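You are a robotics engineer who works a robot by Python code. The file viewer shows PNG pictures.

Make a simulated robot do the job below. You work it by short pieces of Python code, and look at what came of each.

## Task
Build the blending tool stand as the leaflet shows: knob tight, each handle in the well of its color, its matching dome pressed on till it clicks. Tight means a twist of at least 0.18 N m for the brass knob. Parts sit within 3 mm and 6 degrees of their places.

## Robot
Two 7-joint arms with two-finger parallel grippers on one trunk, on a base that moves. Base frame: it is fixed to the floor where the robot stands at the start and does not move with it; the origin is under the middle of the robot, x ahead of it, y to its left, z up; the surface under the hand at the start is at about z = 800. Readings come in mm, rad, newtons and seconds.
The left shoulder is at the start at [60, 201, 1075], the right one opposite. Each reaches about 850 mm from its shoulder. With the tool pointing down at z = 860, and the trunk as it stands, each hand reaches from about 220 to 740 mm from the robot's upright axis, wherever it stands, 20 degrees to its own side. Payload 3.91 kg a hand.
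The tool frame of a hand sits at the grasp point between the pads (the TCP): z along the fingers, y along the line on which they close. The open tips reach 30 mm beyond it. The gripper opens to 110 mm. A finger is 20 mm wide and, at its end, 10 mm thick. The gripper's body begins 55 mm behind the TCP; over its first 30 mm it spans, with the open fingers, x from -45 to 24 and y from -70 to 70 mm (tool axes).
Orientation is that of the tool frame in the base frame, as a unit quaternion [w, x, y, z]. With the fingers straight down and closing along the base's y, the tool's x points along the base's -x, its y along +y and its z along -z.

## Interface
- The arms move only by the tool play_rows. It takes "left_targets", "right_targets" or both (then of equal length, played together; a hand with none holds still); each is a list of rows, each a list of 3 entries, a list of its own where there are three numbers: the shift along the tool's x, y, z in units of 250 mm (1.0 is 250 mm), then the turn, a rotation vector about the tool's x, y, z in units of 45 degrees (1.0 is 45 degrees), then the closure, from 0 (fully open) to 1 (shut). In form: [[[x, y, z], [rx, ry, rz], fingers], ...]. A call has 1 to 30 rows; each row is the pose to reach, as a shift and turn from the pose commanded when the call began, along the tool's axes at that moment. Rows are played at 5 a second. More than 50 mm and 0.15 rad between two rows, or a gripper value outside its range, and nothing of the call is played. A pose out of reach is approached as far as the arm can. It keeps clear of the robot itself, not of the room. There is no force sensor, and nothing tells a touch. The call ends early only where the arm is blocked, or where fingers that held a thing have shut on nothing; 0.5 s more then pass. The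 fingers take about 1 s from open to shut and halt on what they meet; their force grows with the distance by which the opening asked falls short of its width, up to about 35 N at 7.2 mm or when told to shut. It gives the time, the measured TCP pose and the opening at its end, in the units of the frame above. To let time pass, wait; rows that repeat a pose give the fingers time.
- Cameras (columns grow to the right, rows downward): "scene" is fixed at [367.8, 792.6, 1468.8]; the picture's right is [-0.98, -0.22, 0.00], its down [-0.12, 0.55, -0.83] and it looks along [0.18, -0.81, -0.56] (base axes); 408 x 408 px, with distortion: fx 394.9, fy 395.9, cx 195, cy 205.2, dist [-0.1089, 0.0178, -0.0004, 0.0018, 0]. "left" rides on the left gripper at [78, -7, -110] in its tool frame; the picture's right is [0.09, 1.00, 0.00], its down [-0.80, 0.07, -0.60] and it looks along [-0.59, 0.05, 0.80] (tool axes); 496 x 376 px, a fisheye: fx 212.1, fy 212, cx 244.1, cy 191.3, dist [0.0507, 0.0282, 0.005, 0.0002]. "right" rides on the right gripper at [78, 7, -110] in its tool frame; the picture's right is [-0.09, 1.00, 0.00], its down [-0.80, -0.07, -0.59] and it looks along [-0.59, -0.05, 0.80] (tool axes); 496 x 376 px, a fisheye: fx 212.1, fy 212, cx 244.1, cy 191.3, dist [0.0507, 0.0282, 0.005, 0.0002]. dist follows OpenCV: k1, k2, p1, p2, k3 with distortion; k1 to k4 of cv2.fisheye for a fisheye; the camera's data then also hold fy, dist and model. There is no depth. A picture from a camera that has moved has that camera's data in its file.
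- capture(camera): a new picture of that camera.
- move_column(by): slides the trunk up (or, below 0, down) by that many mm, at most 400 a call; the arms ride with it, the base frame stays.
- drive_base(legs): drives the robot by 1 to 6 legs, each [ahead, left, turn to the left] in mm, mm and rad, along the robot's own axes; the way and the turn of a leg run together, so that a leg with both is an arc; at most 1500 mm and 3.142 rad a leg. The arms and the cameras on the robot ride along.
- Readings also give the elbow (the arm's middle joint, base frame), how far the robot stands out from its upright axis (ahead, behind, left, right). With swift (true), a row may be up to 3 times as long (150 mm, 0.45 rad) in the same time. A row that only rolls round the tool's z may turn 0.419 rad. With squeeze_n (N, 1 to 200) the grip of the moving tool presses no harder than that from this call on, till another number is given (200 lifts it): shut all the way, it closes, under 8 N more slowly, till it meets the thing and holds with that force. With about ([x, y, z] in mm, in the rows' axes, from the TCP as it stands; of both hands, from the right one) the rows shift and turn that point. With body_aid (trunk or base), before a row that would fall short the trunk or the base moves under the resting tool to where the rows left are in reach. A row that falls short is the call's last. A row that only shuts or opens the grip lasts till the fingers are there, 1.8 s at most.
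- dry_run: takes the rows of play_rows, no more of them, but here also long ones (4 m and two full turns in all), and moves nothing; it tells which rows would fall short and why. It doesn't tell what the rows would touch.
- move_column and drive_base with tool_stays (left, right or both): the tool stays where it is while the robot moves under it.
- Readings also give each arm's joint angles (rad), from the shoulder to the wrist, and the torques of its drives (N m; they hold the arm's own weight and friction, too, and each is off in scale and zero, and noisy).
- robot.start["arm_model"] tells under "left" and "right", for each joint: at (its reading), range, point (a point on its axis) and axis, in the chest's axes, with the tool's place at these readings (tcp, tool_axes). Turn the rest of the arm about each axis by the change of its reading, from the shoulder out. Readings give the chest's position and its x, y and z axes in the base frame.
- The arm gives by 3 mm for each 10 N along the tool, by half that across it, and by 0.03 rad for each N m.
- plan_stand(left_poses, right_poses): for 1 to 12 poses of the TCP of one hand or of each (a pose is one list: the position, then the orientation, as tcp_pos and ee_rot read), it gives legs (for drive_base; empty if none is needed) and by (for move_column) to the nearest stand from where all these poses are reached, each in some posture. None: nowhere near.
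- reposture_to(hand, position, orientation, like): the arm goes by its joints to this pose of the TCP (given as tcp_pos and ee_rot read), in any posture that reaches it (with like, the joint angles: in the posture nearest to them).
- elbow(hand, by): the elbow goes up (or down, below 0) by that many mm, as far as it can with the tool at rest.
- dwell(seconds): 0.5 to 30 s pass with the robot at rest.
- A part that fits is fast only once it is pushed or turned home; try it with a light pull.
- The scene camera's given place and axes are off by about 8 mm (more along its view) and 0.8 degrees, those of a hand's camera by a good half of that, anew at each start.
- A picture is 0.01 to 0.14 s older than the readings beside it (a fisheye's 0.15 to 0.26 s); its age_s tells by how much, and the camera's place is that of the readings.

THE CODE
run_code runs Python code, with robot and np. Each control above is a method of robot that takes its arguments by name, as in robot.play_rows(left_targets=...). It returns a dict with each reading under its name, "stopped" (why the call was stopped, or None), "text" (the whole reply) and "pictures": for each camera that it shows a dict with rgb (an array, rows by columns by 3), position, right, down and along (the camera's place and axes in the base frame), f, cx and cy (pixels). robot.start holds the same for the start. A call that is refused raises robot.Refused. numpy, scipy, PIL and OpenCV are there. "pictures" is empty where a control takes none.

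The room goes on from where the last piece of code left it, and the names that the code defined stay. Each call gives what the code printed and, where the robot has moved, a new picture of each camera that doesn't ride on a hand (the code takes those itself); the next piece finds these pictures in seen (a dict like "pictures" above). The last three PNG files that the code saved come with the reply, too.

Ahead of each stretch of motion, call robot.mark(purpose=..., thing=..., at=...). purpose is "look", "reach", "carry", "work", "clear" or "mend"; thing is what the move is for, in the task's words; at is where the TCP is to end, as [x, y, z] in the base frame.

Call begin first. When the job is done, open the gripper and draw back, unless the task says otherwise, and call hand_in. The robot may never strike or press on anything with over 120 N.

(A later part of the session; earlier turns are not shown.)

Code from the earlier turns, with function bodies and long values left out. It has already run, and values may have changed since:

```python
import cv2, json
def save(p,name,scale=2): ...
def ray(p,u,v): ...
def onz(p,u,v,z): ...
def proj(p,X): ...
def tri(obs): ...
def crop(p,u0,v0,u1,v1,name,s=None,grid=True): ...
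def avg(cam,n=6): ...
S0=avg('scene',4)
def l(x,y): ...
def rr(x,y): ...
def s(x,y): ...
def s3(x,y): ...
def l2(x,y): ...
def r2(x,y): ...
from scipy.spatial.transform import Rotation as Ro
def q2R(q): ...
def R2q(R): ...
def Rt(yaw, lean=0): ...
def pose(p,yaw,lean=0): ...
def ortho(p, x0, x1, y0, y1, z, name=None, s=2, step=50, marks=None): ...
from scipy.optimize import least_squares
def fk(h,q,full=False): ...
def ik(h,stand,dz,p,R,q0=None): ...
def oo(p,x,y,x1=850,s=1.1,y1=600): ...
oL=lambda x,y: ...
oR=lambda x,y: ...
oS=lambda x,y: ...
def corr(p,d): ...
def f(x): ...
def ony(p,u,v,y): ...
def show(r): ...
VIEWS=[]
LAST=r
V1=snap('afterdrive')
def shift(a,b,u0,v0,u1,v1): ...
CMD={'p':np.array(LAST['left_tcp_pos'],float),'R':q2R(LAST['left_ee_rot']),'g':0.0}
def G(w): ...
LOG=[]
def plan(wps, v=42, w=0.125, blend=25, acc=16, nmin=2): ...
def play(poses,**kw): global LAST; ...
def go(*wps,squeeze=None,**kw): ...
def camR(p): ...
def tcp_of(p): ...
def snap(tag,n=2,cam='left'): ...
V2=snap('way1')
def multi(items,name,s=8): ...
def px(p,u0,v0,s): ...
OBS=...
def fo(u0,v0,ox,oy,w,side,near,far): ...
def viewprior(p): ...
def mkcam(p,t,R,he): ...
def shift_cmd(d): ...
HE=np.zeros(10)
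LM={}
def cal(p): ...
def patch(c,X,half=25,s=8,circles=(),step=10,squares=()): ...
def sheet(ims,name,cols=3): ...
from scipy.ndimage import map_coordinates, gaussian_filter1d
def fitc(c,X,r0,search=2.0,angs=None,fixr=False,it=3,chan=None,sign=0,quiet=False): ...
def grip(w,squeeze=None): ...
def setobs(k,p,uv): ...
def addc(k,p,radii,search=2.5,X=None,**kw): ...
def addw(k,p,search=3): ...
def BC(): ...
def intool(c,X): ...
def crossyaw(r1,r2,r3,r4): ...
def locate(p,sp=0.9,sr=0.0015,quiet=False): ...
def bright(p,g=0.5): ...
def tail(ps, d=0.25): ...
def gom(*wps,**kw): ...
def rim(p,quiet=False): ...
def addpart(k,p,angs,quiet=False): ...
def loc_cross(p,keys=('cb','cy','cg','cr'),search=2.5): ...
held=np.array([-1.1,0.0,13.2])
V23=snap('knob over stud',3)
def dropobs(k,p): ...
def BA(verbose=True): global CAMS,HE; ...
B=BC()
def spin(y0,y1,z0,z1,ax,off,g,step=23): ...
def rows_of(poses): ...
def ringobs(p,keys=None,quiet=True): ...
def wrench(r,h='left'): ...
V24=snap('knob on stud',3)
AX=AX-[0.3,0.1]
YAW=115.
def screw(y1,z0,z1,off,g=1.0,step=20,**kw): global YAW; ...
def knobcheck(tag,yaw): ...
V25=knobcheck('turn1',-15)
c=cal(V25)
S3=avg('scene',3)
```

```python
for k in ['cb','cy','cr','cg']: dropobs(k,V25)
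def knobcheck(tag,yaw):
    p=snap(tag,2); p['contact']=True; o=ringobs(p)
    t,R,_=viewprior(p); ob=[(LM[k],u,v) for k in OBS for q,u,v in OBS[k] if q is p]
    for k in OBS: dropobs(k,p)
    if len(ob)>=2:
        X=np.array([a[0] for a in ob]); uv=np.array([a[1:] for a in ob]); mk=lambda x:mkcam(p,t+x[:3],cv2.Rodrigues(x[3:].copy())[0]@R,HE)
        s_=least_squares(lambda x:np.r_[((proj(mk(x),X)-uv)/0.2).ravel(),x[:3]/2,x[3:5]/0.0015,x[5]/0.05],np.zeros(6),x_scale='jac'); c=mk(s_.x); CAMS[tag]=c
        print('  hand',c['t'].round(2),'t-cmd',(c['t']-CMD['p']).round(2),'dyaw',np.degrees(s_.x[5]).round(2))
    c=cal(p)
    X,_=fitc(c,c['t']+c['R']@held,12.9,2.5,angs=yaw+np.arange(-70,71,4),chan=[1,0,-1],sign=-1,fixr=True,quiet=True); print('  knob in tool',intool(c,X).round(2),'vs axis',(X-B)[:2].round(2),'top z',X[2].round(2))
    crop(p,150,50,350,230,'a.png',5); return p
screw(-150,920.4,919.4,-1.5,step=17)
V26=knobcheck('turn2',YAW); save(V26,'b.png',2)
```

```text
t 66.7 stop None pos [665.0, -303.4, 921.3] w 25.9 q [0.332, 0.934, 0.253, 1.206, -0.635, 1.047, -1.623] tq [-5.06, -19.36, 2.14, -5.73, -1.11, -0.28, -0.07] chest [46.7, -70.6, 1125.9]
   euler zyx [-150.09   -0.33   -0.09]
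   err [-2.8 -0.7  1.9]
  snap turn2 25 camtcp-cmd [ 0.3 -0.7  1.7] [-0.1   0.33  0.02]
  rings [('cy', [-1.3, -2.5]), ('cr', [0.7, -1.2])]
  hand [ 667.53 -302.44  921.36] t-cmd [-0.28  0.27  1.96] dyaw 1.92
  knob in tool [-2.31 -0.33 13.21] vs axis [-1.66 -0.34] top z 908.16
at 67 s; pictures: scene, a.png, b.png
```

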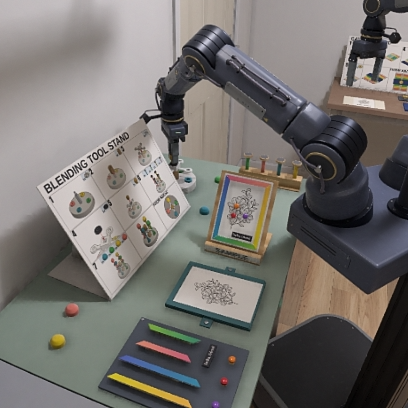

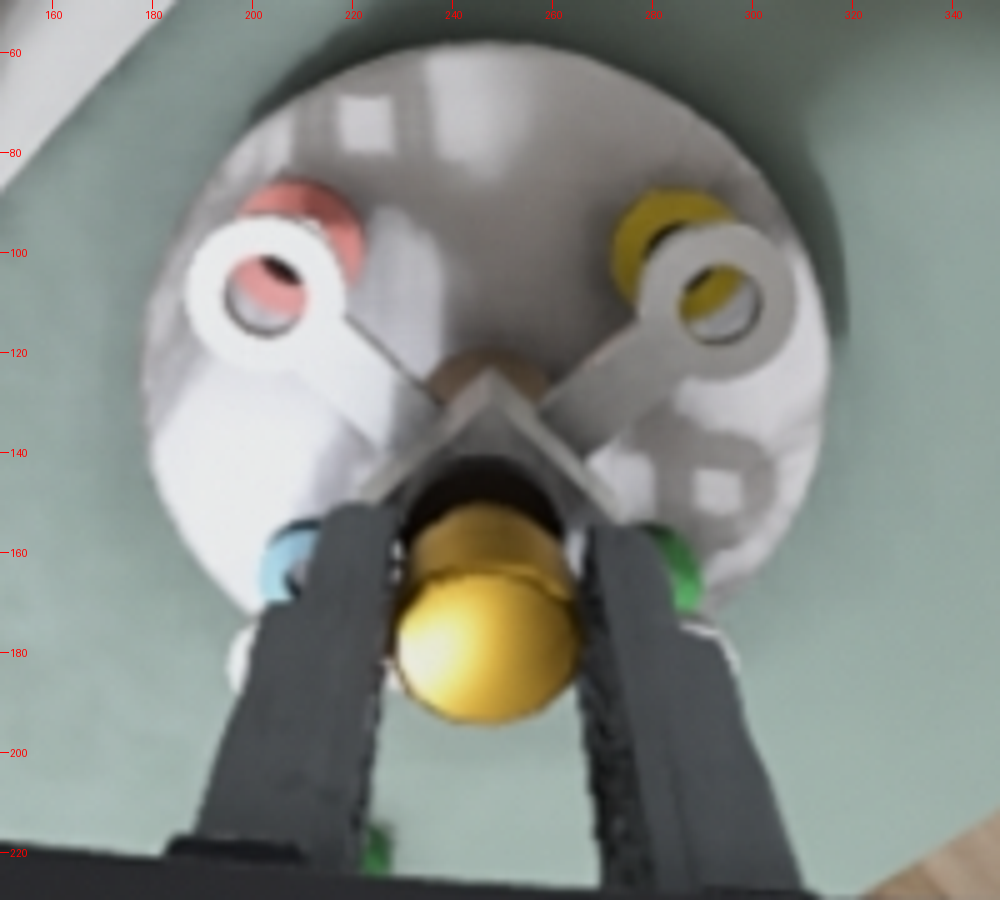

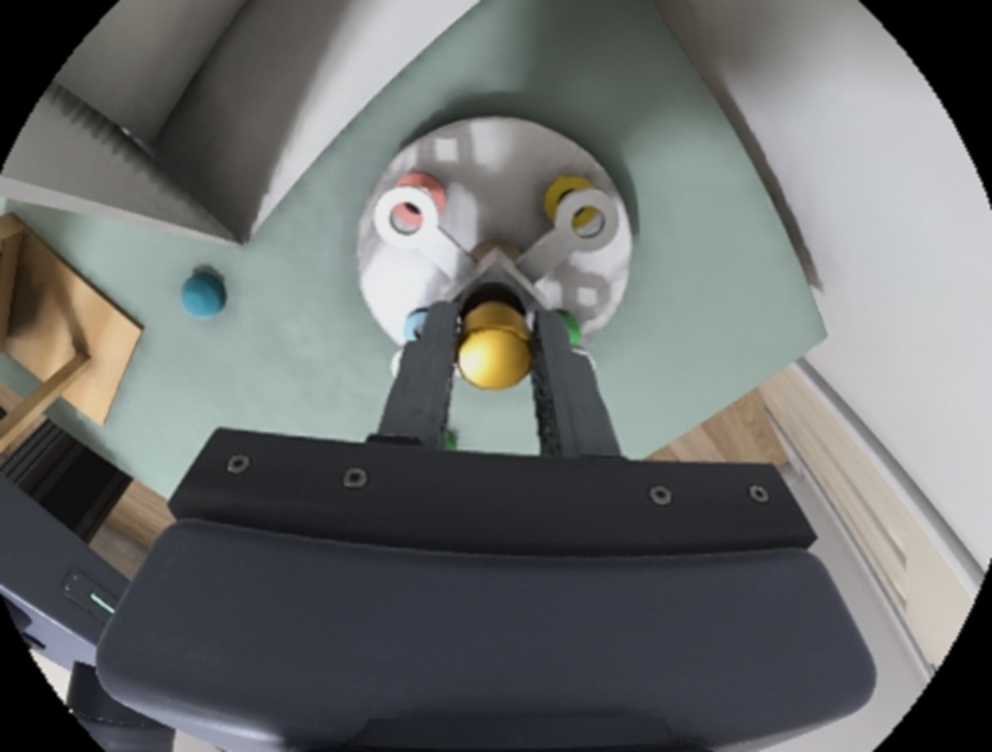

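```python
def sideforce(r):
    q=r['left_joint angles']; pos,R,pts,axs=fk('left',q,True); Cb=np.array(r['chest axes']).T
    pos=pos+R[:,2]*22
    J=np.array([(Cb@np.cross(axs[i],pos-pts[i]))[:2]/1000 for i in (4,5)]); tau=np.array(r['left_joint torques'][4:6])-[-0.07,-0.02]
    return np.linalg.solve(J,tau)  # force that the hand exerts
for cm,r in LOG[-4:]: print(sideforce(r).round(1))
F=sideforce(LAST); AX=AX-F*0.15; print(AX)
screw(-235,919.8,919.4,-1.1,step=17); print(sideforce(LAST))
V27=knobcheck('turn3',YAW)
```

```text
[ 0.1 -0.8]
[-0.7 -1.4]
[0.6 1.2]
[5.1 1.9]
[ 665.75688265 -303.74745409]
t 68.3 stop None pos [667.0, -304.1, 922.4] w 25.9 q [0.461, 0.983, 0.517, 1.206, -0.876, 1.138, -2.986] tq [-7.35, -17.71, 3.92, -4.68, -0.07, -0.3, -0.05] chest [47.8, -70.7, 1125.5]
   euler zyx [125.13  -0.26  -0.25]
   err [0.6 0.5 3. ]
[ 0.54256589 -1.10774012]
  snap turn3 26 camtcp-cmd [2.  0.  1.8] [ 0.29 -0.1  -0.06]
  rings [('cg', [-1.4, 0.4])]
  knob in tool [-2.18 -0.05 13.2 ] vs axis [-0.48  0.6 ] top z 908.61
at 68 s; pictures: scene, a.png
```

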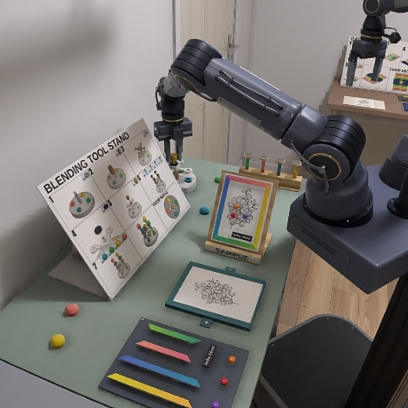

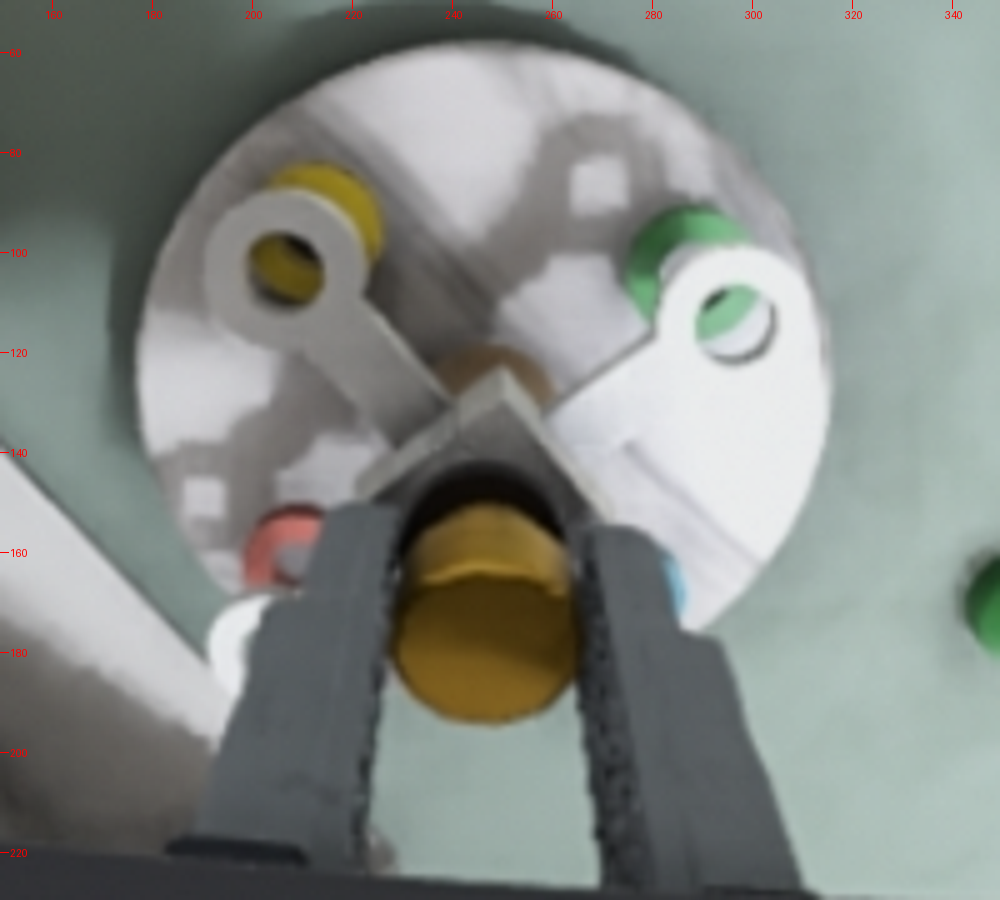

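```python
def edgepts(c,X,r0,search,angs,chan,sign):
    img=c['rgb'].astype(float)@np.array(chan,float); a=np.radians(angs); D=np.stack([np.cos(a),np.sin(a),0*a],1); t=np.linspace(-search,search,81)
    uv=proj(c,np.array(X)+D[:,None]*(r0+t)[None,:,None]); prof=map_coordinates(img,[uv[...,1],uv[...,0]],order=3,mode='nearest')
    g=gaussian_filter1d(prof,3,axis=1,order=1)/(t[1]-t[0]); g=np.abs(g) if sign==0 else sign*g; j=g.argmax(1); ok=(j>3)&(j<77)&(g.max(1)>12)
    return uv[np.arange(len(a)),j][ok]
def fingermask(uv,w):
    # True where the pixel is free of the fingers and what lies between them
    h=w/2*1.38; u,v=uv[:,0],uv[:,1]; du=np.abs(u-247+(v-165)*0.03)
    return ~(((v>146+(u-215)*0.09)&(du<h+21+np.maximum(0,v-160)*0.55))|(v>212+(u-150)*0.05))
def edgeloc(p,extra=(),keys=('cb','cg','cy','cr'),syaw=0.05,quiet=False,sp=2,first=3.0):
    t,R,_=viewprior(p); mk=lambda x:mkcam(p,t+x[:3],cv2.Rodrigues(x[3:].copy())[0]@R,HE); x=np.zeros(6); w=p['read']['left_gripper_width']
    circ=[(LM[k],6.42,[0.3,0.2,0.5],1) for k in keys]+[(LM[k],12.5,[0.3,0.2,0.5],-1) for k in keys]+list(extra)
    for search in [first,1.8,1.2,1.0]:
        c=mk(x); data=[]
        for X,r0,ch,sg in circ:
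            uv=edgepts(c,X,r0,search,np.arange(0,360,8),ch,sg); uv=uv[fingermask(uv,w)]
            for u,v in uv:
                _,d=ray(c,u,v); data.append(np.r_[camR(c).T@d,X,r0])
        data=np.array(data)
        def f(x):
            c=mk(x); d=data[:,:3]@camR(c).T; P=c['position']+d*((data[:,5]-c['position'][2])/d[:,2])[:,None]
            return np.r_[(np.linalg.norm(P[:,:2]-data[:,3:5],axis=1)-data[:,6])/0.25,x[:3]/sp,x[3:5]/0.0012,x[5]/syaw]
        n=len(data)
        def loss(z):
            r=np.stack([np.log1p(z),1/(1+z),-1/(1+z)**2]); r[0,n:]=z[n:]; r[1,n:]=1; r[2,n:]=0; return r
        s_=least_squares(f,x,loss=loss,f_scale=max(1,search-0.5),x_scale=[1,1,1,.005,.005,.01]); x=s_.x
    c=mk(x); CAMS[p['tag']]=c
    if not quiet: print('  edgeloc',p['tag'],c['t'].round(2),'t-cmd',(c['t']-p['cmd']['p']).round(2),'rot',np.degrees(x[3:]).round(2),'n',n,'mad',(np.median(np.abs(s_.fun[:n]))*.25).round(2))
    return c
for p,y in [(V23,115),(V24,115),(V25,-15),(V26,-150),(V27,-235)]:
    c=edgeloc(p); X,_=fitc(c,c['t']+c['R']@held,12.9,2.5,angs=y+np.arange(-70,71,4),chan=[1,0,-1],sign=-1,fixr=True,quiet=True)
    o=c['position']; d=X-o; k=((B-o)[:2]@d[:2])/(d[:2]@d[:2]); print('     top on axis z',(o+k*d).round(2))
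```

```text
edgeloc knob over stud [ 668.17 -303.81  930.51] t-cmd [0.29 0.35 2.51] rot [-0.01 -0.02  0.  ] n 163 mad 0.15
     top on axis z [ 667.59 -302.71  917.21]
  edgeloc knob on stud [ 668.02 -303.69  924.82] t-cmd [0.74 0.67 5.32] rot [-0.   -0.01 -0.08] n 154 mad 0.13
     top on axis z [ 667.44 -302.8   911.82]
  edgeloc turn1 [ 665.52 -302.69  921.31] t-cmd [0.07 0.49 0.11] rot [0.03 0.04 1.54] n 252 mad 0.15
     top on axis z [ 666.96 -303.21  909.24]
  edgeloc turn2 [ 667.41 -302.54  921.01] t-cmd [-0.41  0.17  1.61] rot [ 0.   -0.    1.93] n 150 mad 0.15
     top on axis z [ 666.53 -302.49  910.38]
  edgeloc turn3 [ 666.84 -304.13  921.18] t-cmd [0.45 0.52 1.78] rot [-0.02 -0.02  2.41] n 161 mad 0.23
     top on axis z [ 666.64 -303.4   910.29]
at 68 s; pictures: none, as the robot has not moved
```

```python
p0=CMD['p'].copy()
play([(np.r_[p0[:2],z],CMD['R'],1.0) for z in [921.5,922.9,923.0]])
V28=snap('pull test',3); V28['contact']=True; c=edgeloc(V28)
def knobz(p,y):
    c=cal(p); X,_=fitc(c,np.r_[B[:2],KZ[-1]],12.9,2.5,angs=y+np.arange(-70,71,4),chan=[1,0,-1],sign=-1,fixr=True,quiet=True)
    o=c['position']; d=X-o; k=((B-o)[:2]@d[:2])/(d[:2]@d[:2]); T=o+k*d; print('     top on axis',T.round(2),'in tool',intool(c,T).round(2)); KZ.append(T[2]); return intool(c,T)
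KZ=[910]; knobz(V28,YAW); crop(V28,150,50,350,230,'a.png',5)
multi([(V1,412,115,452,150),(V2,465,125,496,175),(S0,120,188,150,225)],'b.png',12)
```

```text
t 69.0 stop None pos [667.0, -304.1, 922.4] w 25.9 q [0.464, 0.979, 0.518, 1.21, -0.873, 1.134, -2.99] tq [-9.2, -23.68, 4.68, -6.46, -0.35, -0.26, 0.01] chest [48.2, -70.9, 1125.3]
   euler zyx [124.97  -0.05  -0.1 ]
   err [ 0.6  0.5 -0.6]
  snap pull test 27 camtcp-cmd [ 1.5  0.1 -1.9] [-0.07  0.08 -0.07]
  edgeloc pull test [ 666.79 -303.95  921.07] t-cmd [ 0.4   0.7  -1.93] rot [ 0.   -0.01  0.3 ] n 156 mad 0.18
     top on axis [ 666.61 -303.4   909.92] in tool [-0.55 -0.16 11.15]
at 69 s; pictures: scene, a.png, b.png
```

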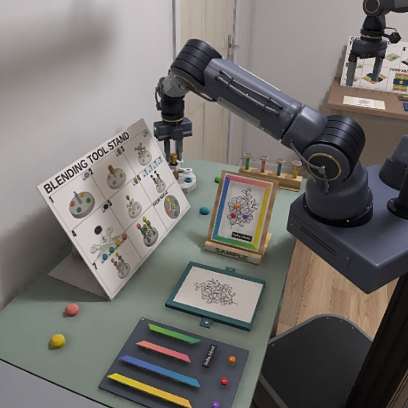

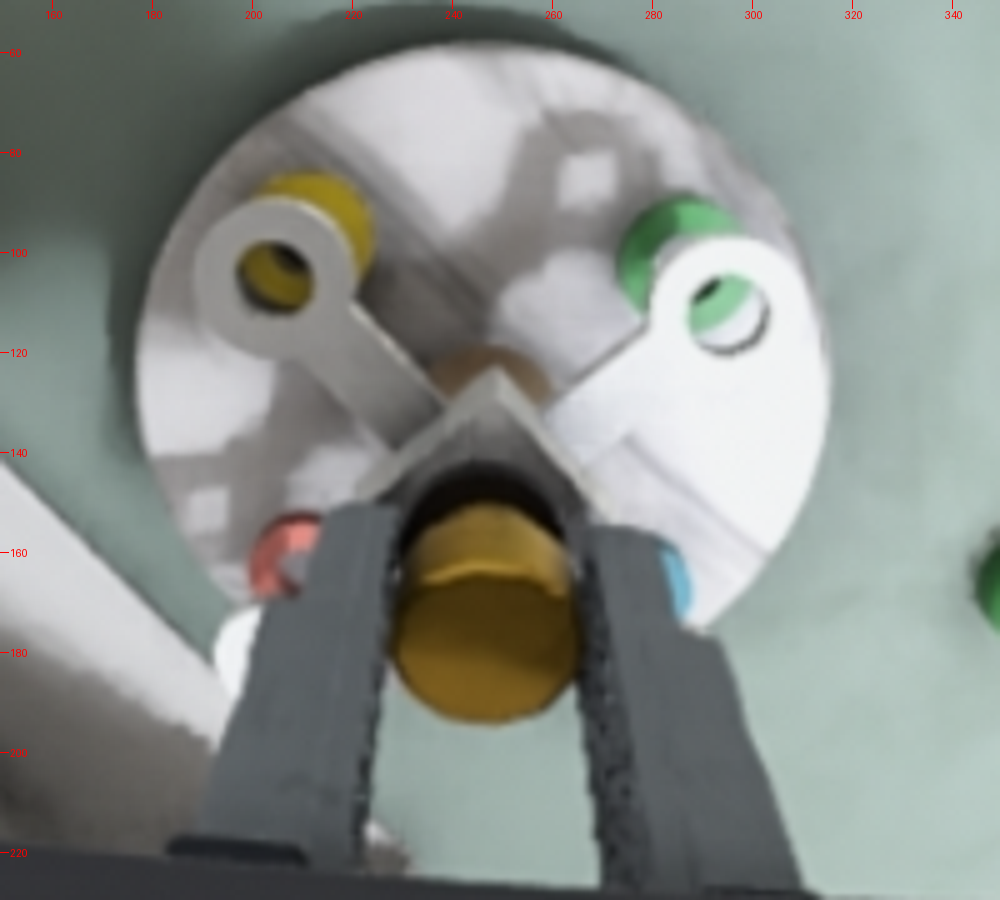

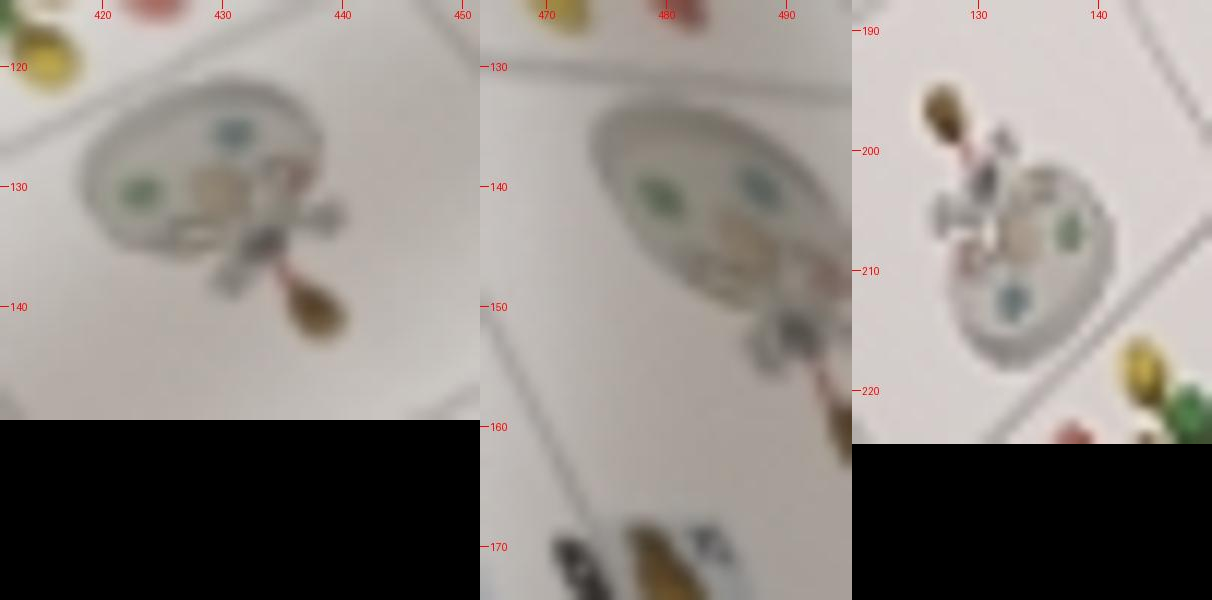

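```python
def rewind(y1,z):
    global YAW
    play([(np.r_[CMD['p'][:2],z],CMD['R'],G(36))]*1+[(np.r_[CMD['p'][:2],z],CMD['R'],G(37))])
    assert LAST['left_gripper_width']>31
    screw(y1,z,z,0.0,g=G(37),step=23)
robot.mark(purpose='work',thing='brass knob: screw it down',at=[AX[0],AX[1],919])
rewind(125,920.7)
grip(0,squeeze=8)
V29=snap('regrip1',2); V29['contact']=True; edgeloc(V29,syaw=0.01); h=knobz(V29,YAW); print(sideforce(LAST))
crop(V29,150,50,350,230,'a.png',5)
```

```text
t 69.9 stop None pos [666.6, -306.0, 920.2] w 37.1 q [0.463, 0.983, 0.518, 1.201, -0.871, 1.14, -2.993] tq [-7.56, -19.24, 4.04, -3.96, -0.09, -0.14, 0.0] chest [48.1, -70.9, 1125.5]
   euler zyx [124.97  -0.1    0.05]
   err [ 0.2 -1.4 -0.5]
t 73.7 stop None pos [666.3, -304.1, 923.5] w 37.1 q [-0.199, 1.054, -0.768, 1.208, 0.374, 0.981, 2.611] tq [-7.42, -17.32, -0.61, -5.8, -0.08, 0.04, 0.0] chest [47.7, -71.2, 1125.7]
   euler zyx [125.23  -0.2    0.11]
   err [ 0.5 -0.4  2.8]
t 74.8 stop None pos [666.7, -303.1, 922.7] w 26.3 q [-0.195, 1.051, -0.764, 1.21, 0.374, 0.976, 2.602] tq [-8.34, -17.94, -0.78, -5.75, -0.13, -0.19, 0.0] chest [47.8, -71.2, 1125.7]
   euler zyx [124.82  -0.05   0.15]
   err [0.9 0.6 2. ]
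  snap regrip1 28 camtcp-cmd [ 1.9 -0.6  0.9] [-0.22  0.2  -0.14]
  edgeloc regrip1 [ 666.68 -303.79  921.29] t-cmd [ 0.92 -0.05  0.59] rot [ 0.01 -0.01  0.26] n 150 mad 0.19
     top on axis [ 666.44 -303.56  909.71] in tool [-0.33  0.01 11.59]
[ 0.81403374 -0.0152634 ]
at 75 s; pictures: scene, a.png
```

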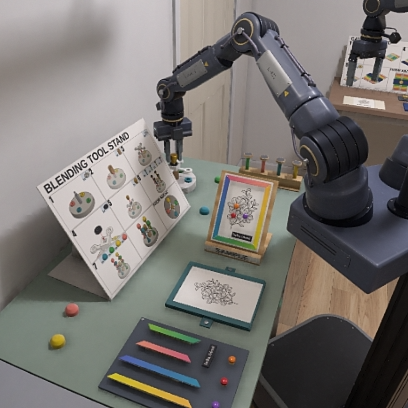

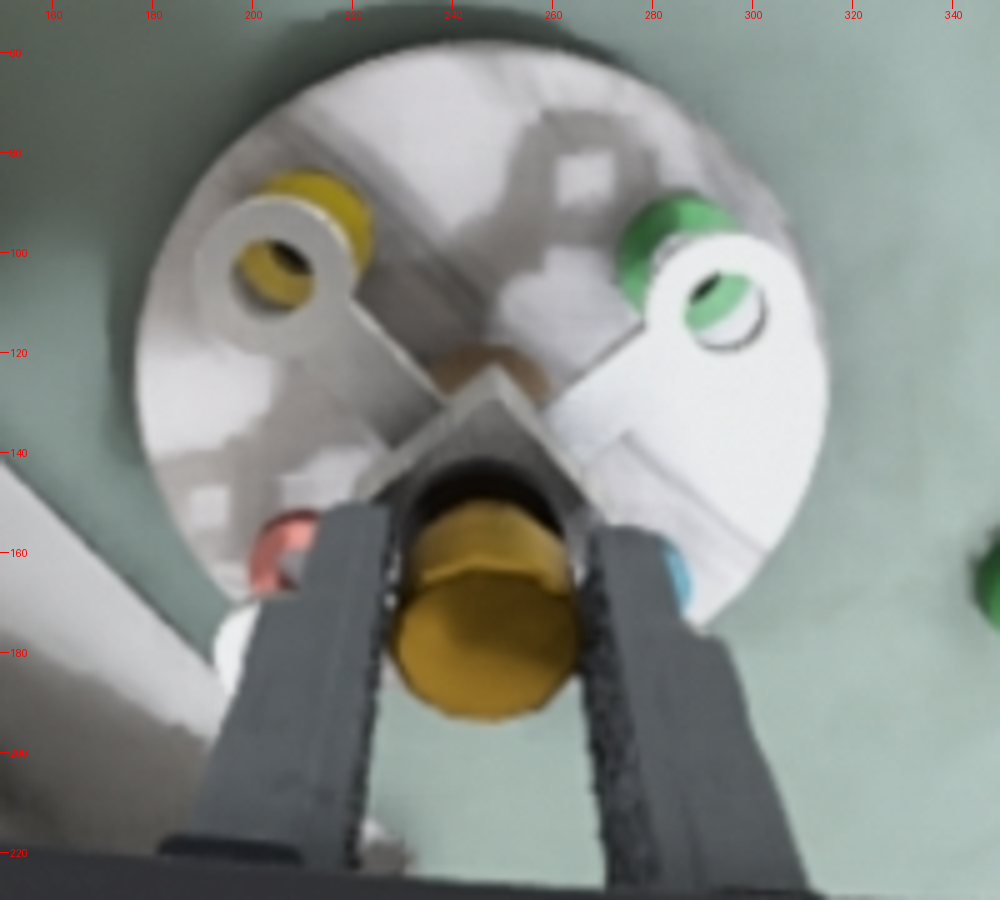

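```python
NS=[0]
def screw(y1,z0,z1,off,g=1.0,step=21,**kw):
    global YAW
    tot=abs(y1-YAW); s_=np.sign(y1-YAW)
    if tot>20 and step>8:
        n=int(np.ceil((tot-11)/step)); a=np.r_[np.linspace(8,tot-3,n+1),tot]
    else: n=int(np.ceil(tot/min(step,8))); a=np.linspace(0,tot,n+1)[1:]
    ps=[]
    for t in a:
        R=Rt(YAW+s_*t); ps.append((np.array([AX[0],AX[1],z0+(z1-z0)*t/tot])-R@np.array([off,0,0]),R,g))
    play(ps,**kw); YAW=y1
def stroke(ends,pitch=1.25,off=-0.4):
    global AX
    for y in ends:
        z=CMD['p'][2]; screw(y,z,z-pitch*abs(y-YAW)/360,off)
        NS[0]+=1; p=snap('screw%d'%NS[0],2); p['contact']=True; c=edgeloc(p); knobz(p,YAW); F=sideforce(LAST); print('   side',F.round(1))
        dy=np.degrees(Ro.from_matrix(c['R']@viewprior(p)[1].T).as_rotvec()[2]); crop(p,150,50,350,230,'a.png',5)
        if LAST['left_joint torques'][6]<-0.13 or abs(dy)>3 or np.linalg.norm(F)>7: print('CHECK'); return False
    return True
stroke([5,-110,-235])
```

```text
t 76.7 stop None pos [666.3, -302.9, 922.3] w 26.3 q [0.033, 0.934, -0.288, 1.218, -0.141, 0.937, 0.819] tq [-7.65, -18.32, 1.22, -5.72, -0.17, 0.26, -0.02] chest [48.1, -71.1, 1125.7]
   euler zyx [ 5.27 -0.23 -0.01]
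   err [0.9 0.9 2. ]
  snap screw1 29 camtcp-cmd [1.4 0.7 1.4] [-0.04 -0.15  0.11]
  edgeloc screw1 [ 665.56 -302.98  920.7 ] t-cmd [0.2  0.81 0.41] rot [-0.    0.    3.26] n 220 mad 0.12
     top on axis [ 666.85 -302.57  907.78] in tool [-1.3   0.22 12.92]
   side [-0.6  1.2]
CHECK
at 77 s; pictures: scene, a.png
```

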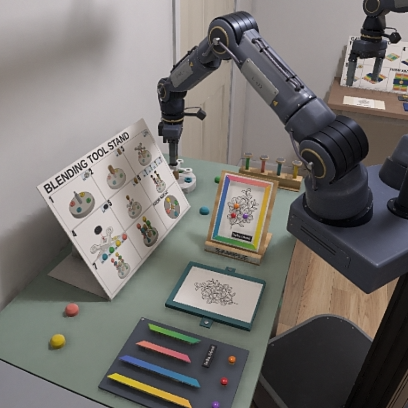

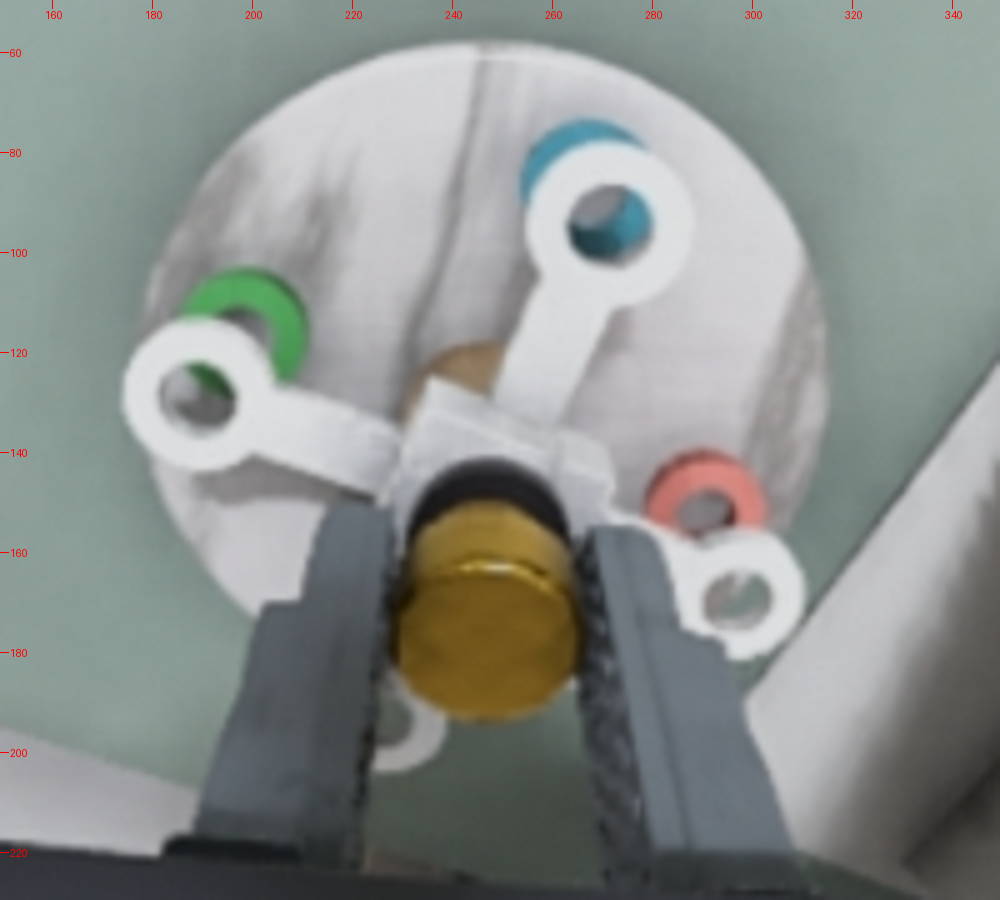

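```python
p=VIEWS[-1]; c=cal(p); print(p['age_s'])
S4=avg('scene',3); print('blue well',shift(S0,S4,182,175,194,185),'ring',shift(S3,S4,182,165,194,174))
sheet([patch(c,LM['leafBR'],25,8),patch(c,LM['wg'],25,8,circles=[6.5,12.5]),patch(c,LM['wr'],25,8,circles=[6.5,12.5])],'a.png')
```

```text
0.184
blue well (array([-0.23, -0.19], dtype=float32), 0.844) ring (array([-0.03,  0.01], dtype=float32), 0.999)
at 77 s; pictures: a.png
```

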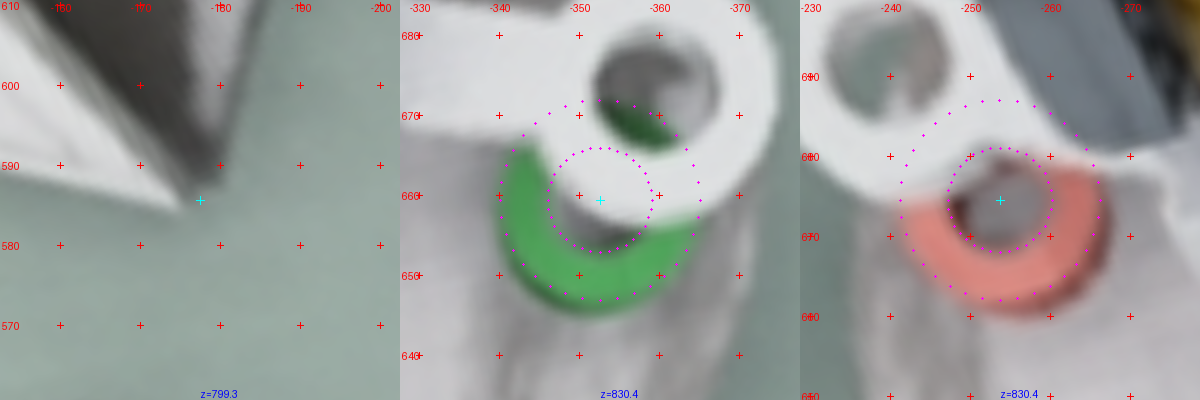

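```python
def screw(y1,z0,z1,off,g=1.0,step=21,**kw):
    global YAW
    tot=abs(y1-YAW); s_=np.sign(y1-YAW)
    if tot>20 and step>8:
        n=int(np.ceil((tot-9)/step)); a=np.r_[np.linspace(8,tot-1,n+1),tot]
    else: n=int(np.ceil(tot/min(step,8))); a=np.linspace(0,tot,n+1)[1:]
    ps=[]
    for t in a:
        R=Rt(YAW+s_*t); ps.append((np.array([AX[0],AX[1],z0+(z1-z0)*t/tot])-R@np.array([off,0,0]),R,g))
    play(ps,**kw); YAW=y1
stroke([-105,-235])
```

```text
t 78.4 stop None pos [664.5, -303.2, 921.1] w 26.3 q [0.258, 0.922, 0.119, 1.213, -0.522, 1.004, -0.895] tq [-6.74, -17.98, 1.71, -5.62, -0.43, -0.05, 0.02] chest [47.7, -70.9, 1125.8]
   euler zyx [-105.11   -0.23    0.11]
   err [-1.4  0.2  1.2]
  snap screw2 30 camtcp-cmd [ 1.3 -0.9 -0.4] [-0.11  0.04 -0.22]
  edgeloc screw2 [ 666.67 -302.12  920.5 ] t-cmd [0.81 1.25 0.6 ] rot [ 0.   -0.07  0.13] n 206 mad 0.11
     top on axis [ 666.53 -303.01  908.62] in tool [-0.86  0.07 11.88]
   side [1.6 1. ]
t 80.8 stop None pos [666.5, -302.9, 920.7] w 26.1 q [0.471, 0.981, 0.527, 1.213, -0.883, 1.136, -2.985] tq [-6.62, -19.16, 3.35, -3.24, 0.04, 0.61, 0.03] chest [47.7, -72.3, 1124.7]
   euler zyx [125.08   0.     0.  ]
   err [0.5 1.2 1.2]
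  snap screw3 31 camtcp-cmd [ 1.4  0.3 -0.2] [ 0.04  0.03 -0.08]
  edgeloc screw3 [ 666.78 -303.85  920.18] t-cmd [0.8  0.22 0.73] rot [-0.02 -0.02  0.18] n 156 mad 0.21
     top on axis [ 666.53 -303.47  908.6 ] in tool [-0.46 -0.02 11.58]
   side [-1.7  2.3]
at 81 s; pictures: scene, a.png
```

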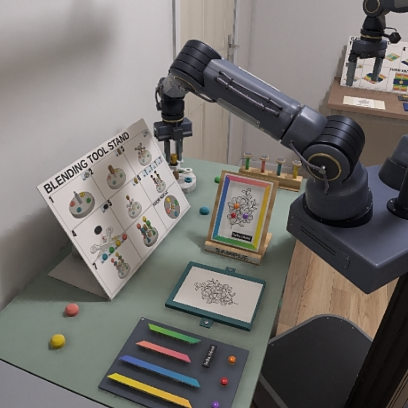

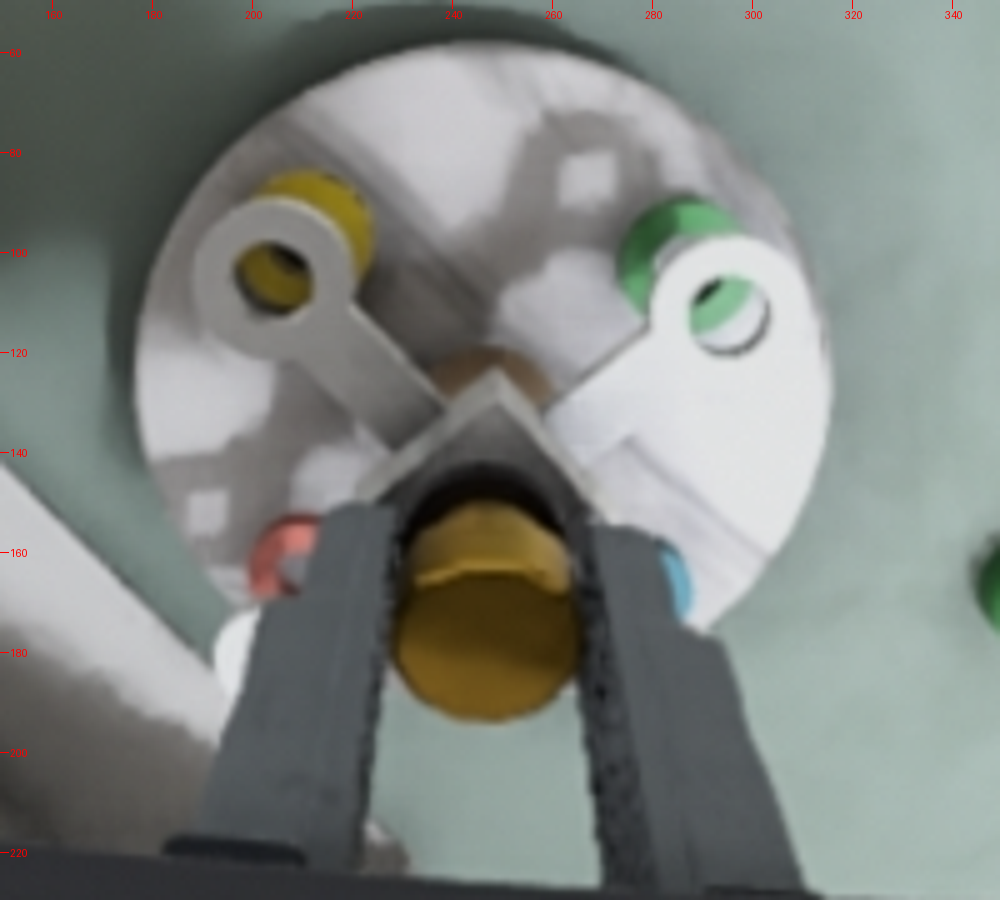

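```python
def stroke(ends,pitch=1.25,off=-0.4):
    global AX
    for y in ends:
        z=CMD['p'][2]; screw(y,z,z-pitch*abs(y-YAW)/360,off)
        NS[0]+=1; p=snap('screw%d'%NS[0],2); p['contact']=True; c=edgeloc(p); knobz(p,YAW); F=sideforce(LAST); print('   side',F.round(1))
        dy=np.degrees(Ro.from_matrix(c['R']@viewprior(p)[1].T).as_rotvec()[2]); crop(p,150,50,350,230,'a.png',5)
        if abs(LAST['left_joint torques'][6]+0.02)>0.11 or abs(dy)>4 or np.linalg.norm(F)>7: print('CHECK'); return False
    return True
AX=AX+[0.1,0.1]
rewind(125,CMD['p'][2]); grip(0,squeeze=8)
stroke([5,-110,-235])
multi([(bright(p,.7),220,135,275,205) for p in VIEWS[-6:]],'b.png',6)
```

```text
t 81.6 stop None pos [665.9, -301.7, 921.3] w 36.0 q [0.471, 0.981, 0.527, 1.213, -0.881, 1.138, -2.986] tq [-7.5, -19.3, 3.98, -4.57, -0.04, -0.05, -0.04] chest [47.4, -71.9, 1124.7]
   euler zyx [125.08  -0.1    0.05]
   err [-0.1  2.4  1.8]
t 85.5 stop None pos [666.6, -303.2, 920.5] w 36.0 q [-0.197, 1.051, -0.763, 1.215, 0.368, 0.97, 2.611] tq [-8.44, -17.97, -0.63, -5.44, -0.19, -0.13, -0.06] chest [47.2, -72.3, 1124.4]
   euler zyx [125.23   0.     0.  ]
   err [0.7 0.4 1. ]
t 86.7 stop None pos [666.6, -302.9, 920.2] w 26.1 q [-0.195, 1.051, -0.763, 1.211, 0.367, 0.974, 2.611] tq [-7.87, -17.96, -0.64, -6.22, -0.05, -0.02, -0.02] chest [47.2, -72.3, 1124.4]
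   euler zyx [125.13  -0.15  -0.05]
   err [0.7 0.7 0.8]
t 88.7 stop None pos [666.4, -303.2, 920.0] w 26.1 q [0.024, 0.939, -0.309, 1.216, -0.117, 0.939, 0.799] tq [-6.0, -19.15, 0.62, -5.31, -0.49, 0.2, -0.07] chest [47.3, -72.5, 1124.4]
   euler zyx [5.04 0.   0.  ]
   err [0.9 0.5 1. ]
  snap screw4 32 camtcp-cmd [2.  0.6 1.4] [-0.06  0.05 -0.05]
  edgeloc screw4 [ 665.53 -303.03  918.81] t-cmd [ 0.07  0.65 -0.22] rot [0.01 0.02 0.02] n 236 mad 0.17
     top on axis [ 666.92 -302.77  906.72] in tool [-1.42  0.13 12.09]
   side [0.8 2.4]
t 90.6 stop None pos [666.0, -302.5, 918.7] w 26.1 q [0.265, 0.923, 0.134, 1.215, -0.545, 1.007, -0.962] tq [-6.99, -17.22, 2.49, -4.67, -0.11, 0.2, -0.05] chest [47.3, -72.1, 1124.4]
   euler zyx [-109.79    0.03    0.16]
   err [0.  0.8 0.1]
  snap screw5 33 camtcp-cmd [1.3 0.5 0.6] [ 0.2  -0.13  0.16]
  edgeloc screw5 [ 666.69 -302.21  918.7 ] t-cmd [0.69 1.06 0.07] rot [-0.01 -0.01  1.96] n 196 mad 0.1
     top on axis [ 666.53 -302.98  907.45] in tool [-0.81  0.06 11.25]
   side [-0.4  0.9]
t 92.4 stop None pos [666.7, -303.9, 919.1] w 26.1 q [0.463, 0.981, 0.51, 1.206, -0.867, 1.131, -2.995] tq [-5.84, -19.26, 3.49, -5.38, -0.62, 0.12, 0.0] chest [47.3, -72.1, 1124.3]
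   euler zyx [124.97  -0.05   0.15]
   err [0.6 0.1 0.9]
  snap screw6 34 camtcp-cmd [2.3 0.7 0.9] [ 0.11  0.08 -0.19]
  edgeloc screw6 [ 667.06 -303.98  918.24] t-cmd [ 0.97 -0.01  0.04] rot [-0.   -0.01  2.7 ] n 158 mad 0.2
     top on axis [ 666.65 -303.39  906.99] in tool [-0.7  -0.06 11.26]
   side [2.1 1.8]
at 92 s; pictures: scene, a.png, b.png
```

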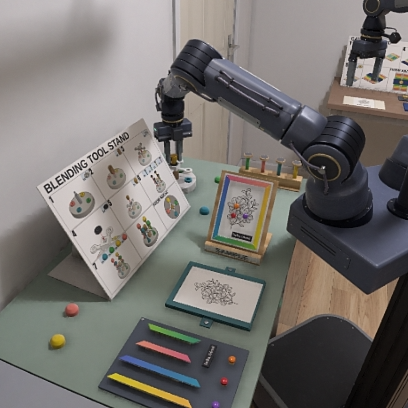

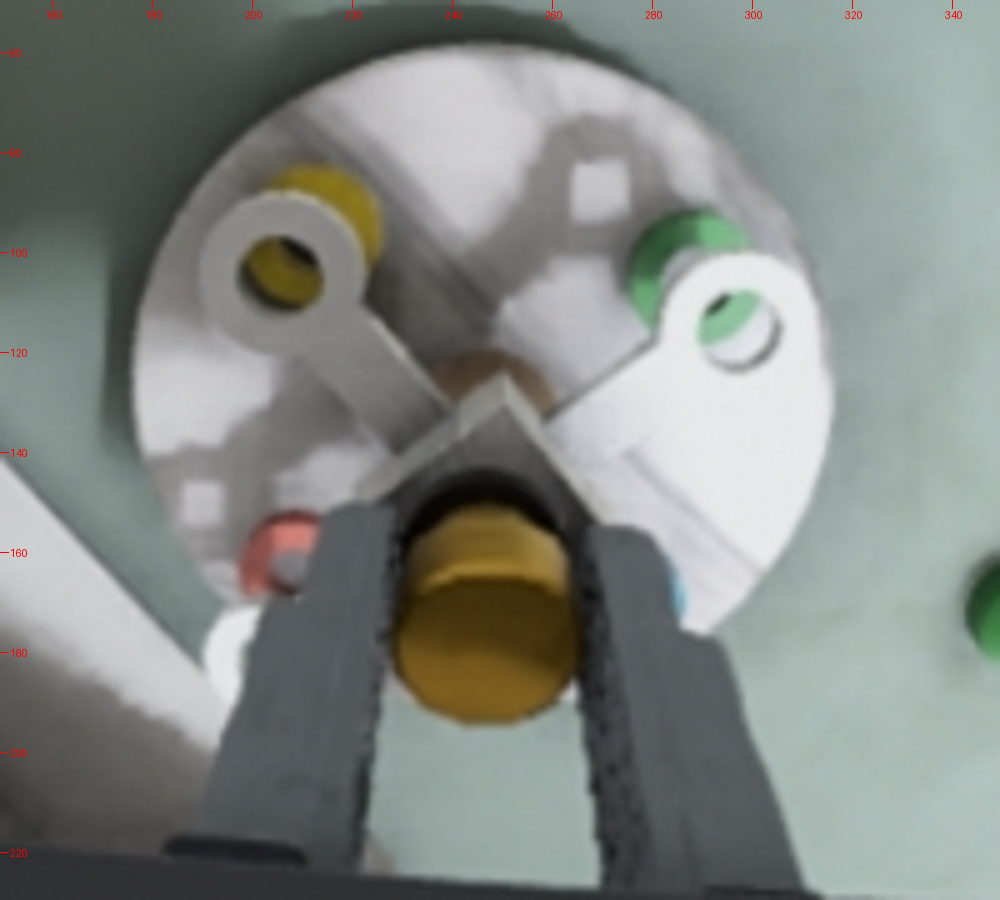

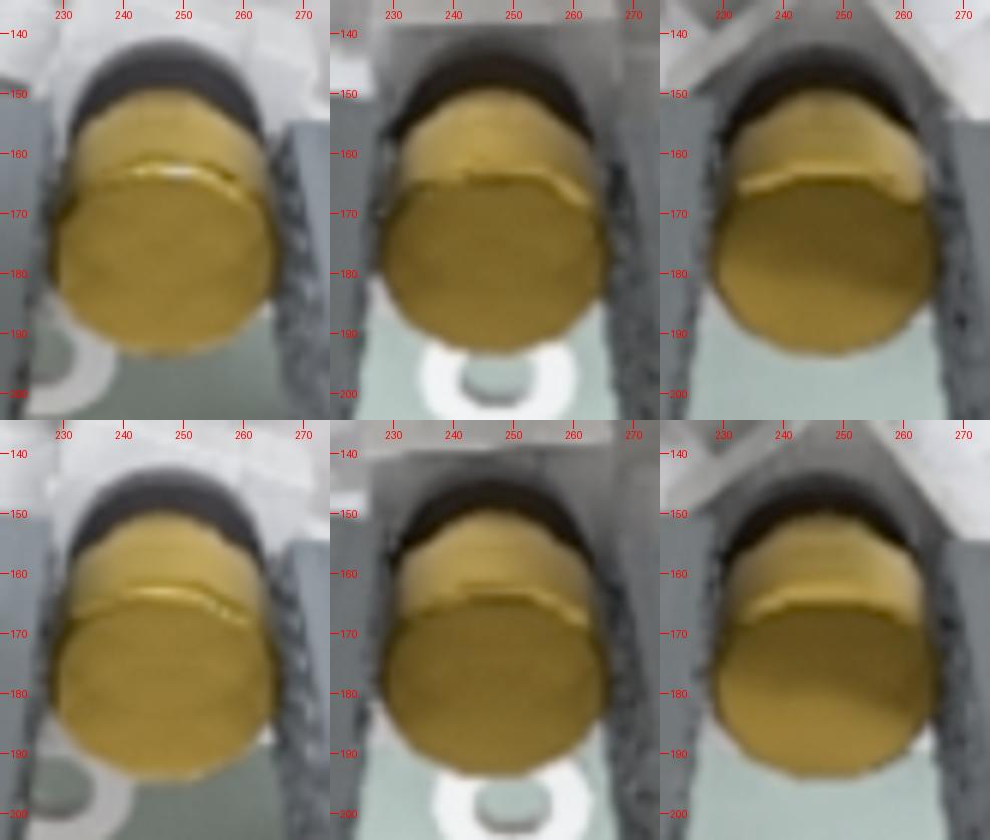

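```python
AX=AX+[-0.1,-0.25]
rewind(125,CMD['p'][2]); grip(0,squeeze=8)
stroke([35,-55,-145,-235],off=-0.7)
multi([(bright(p,.7),220,135,275,205) for p in VIEWS[-6:]],'b.png',6)
```

```text
t 93.3 stop None pos [667.8, -303.2, 919.3] w 36.4 q [0.463, 0.983, 0.51, 1.204, -0.866, 1.133, -2.997] tq [-7.78, -19.09, 3.8, -4.37, -0.07, -0.07, -0.03] chest [47.4, -72.0, 1124.3]
   euler zyx [124.97  -0.2    0.11]
   err [1.7 0.8 1.1]
t 97.3 stop None pos [666.7, -304.3, 920.1] w 36.4 q [-0.192, 1.052, -0.757, 1.206, 0.367, 0.974, 2.615] tq [-7.81, -17.68, -0.45, -5.9, -0.17, -0.04, -0.03] chest [47.3, -72.3, 1124.6]
   euler zyx [125.38  -0.05   0.15]
   err [ 0.9 -0.4  1.9]
t 98.8 stop None pos [665.9, -302.8, 919.5] w 26.0 q [-0.19, 1.049, -0.756, 1.213, 0.368, 0.969, 2.609] tq [-6.59, -16.94, -0.61, -5.29, -0.12, -0.04, -0.06] chest [46.3, -72.5, 1124.8]
   euler zyx [125.23   0.11   0.2 ]
   err [0.1 1.1 1.3]
t 100.2 stop None pos [666.1, -303.0, 919.3] w 26.0 q [-0.035, 0.956, -0.422, 1.22, -0.003, 0.929, 1.251] tq [-8.63, -18.21, 1.14, -5.67, 0.31, 0.16, -0.03] chest [46.8, -72.0, 1125.5]
   euler zyx [34.8  -0.15 -0.29]
   err [0.9 1.3 1.4]
  snap screw7 35 camtcp-cmd [2.1 1.3 1.6] [ 0.   -0.26 -0.32]
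  edgeloc screw7 [ 665.91 -303.04  918.55] t-cmd [0.72 1.26 0.66] rot [-0.01  0.02  2.42] n 160 mad 0.21
     top on axis [ 666.5  -302.55  905.97] in tool [-0.73  0.08 12.57]
   side [-1.9 -1.2]
t 101.6 stop None pos [665.9, -303.1, 919.0] w 26.0 q [0.164, 0.918, -0.052, 1.22, -0.37, 0.96, -0.108] tq [-6.33, -17.41, 1.95, -4.07, -0.15, 0.62, -0.03] chest [46.8, -72.1, 1125.3]
   euler zyx [-55.44  -0.41  -0.04]
   err [0.5 0.2 1.4]
  snap screw8 36 camtcp-cmd [1.3 0.1 1.4] [-0.14 -0.19 -0.41]
  edgeloc screw8 [ 665.99 -302.49  918.32] t-cmd [0.64 0.83 0.75] rot [ 0.03 -0.    2.63] n 183 mad 0.16
     top on axis [ 666.74 -303.3   905.64] in tool [-1.04  0.1  12.69]
   side [-1.5  2.4]
t 103.0 stop None pos [664.0, -304.0, 918.8] w 26.0 q [0.333, 0.934, 0.257, 1.216, -0.649, 1.035, -1.527] tq [-5.58, -19.35, 2.56, -5.14, -0.63, 0.47, -0.01] chest [46.8, -72.2, 1125.2]
   euler zyx [-145.2    -0.18    0.18]
   err [-2.3 -0.5  1.5]
  snap screw9 37 camtcp-cmd [ 0.4 -0.5  1.4] [-0.08 -0.09 -0.3 ]
  edgeloc screw9 [ 666.76 -302.79  917.53] t-cmd [0.43 0.7  0.27] rot [-0.    0.    2.91] n 160 mad 0.19
     top on axis [ 666.79 -302.87  905.97] in tool [-0.01  0.05 11.56]
   side [1.3 3.4]
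t 104.4 stop None pos [664.3, -304.2, 918.5] w 26.0 q [0.476, 0.993, 0.539, 1.201, -0.89, 1.148, -2.99] tq [-6.63, -18.91, 3.55, -5.44, -0.89, -0.39, -0.07] chest [46.4, -71.6, 1125.7]
   euler zyx [124.82  -0.41   0.21]
   err [-1.9  0.3  1.5]
  snap screw10 38 camtcp-cmd [1.1 1.  2.1] [ 0.3   0.39 -0.27]
  edgeloc screw10 [ 666.93 -303.74  918.22] t-cmd [0.77 0.73 1.27] rot [-0.03 -0.02  3.07] n 162 mad 0.2
     top on axis [ 666.52 -303.53  906.18] in tool [-0.33  0.15 12.04]
   side [4.3 0.3]
at 104 s; pictures: scene, a.png, b.png
```

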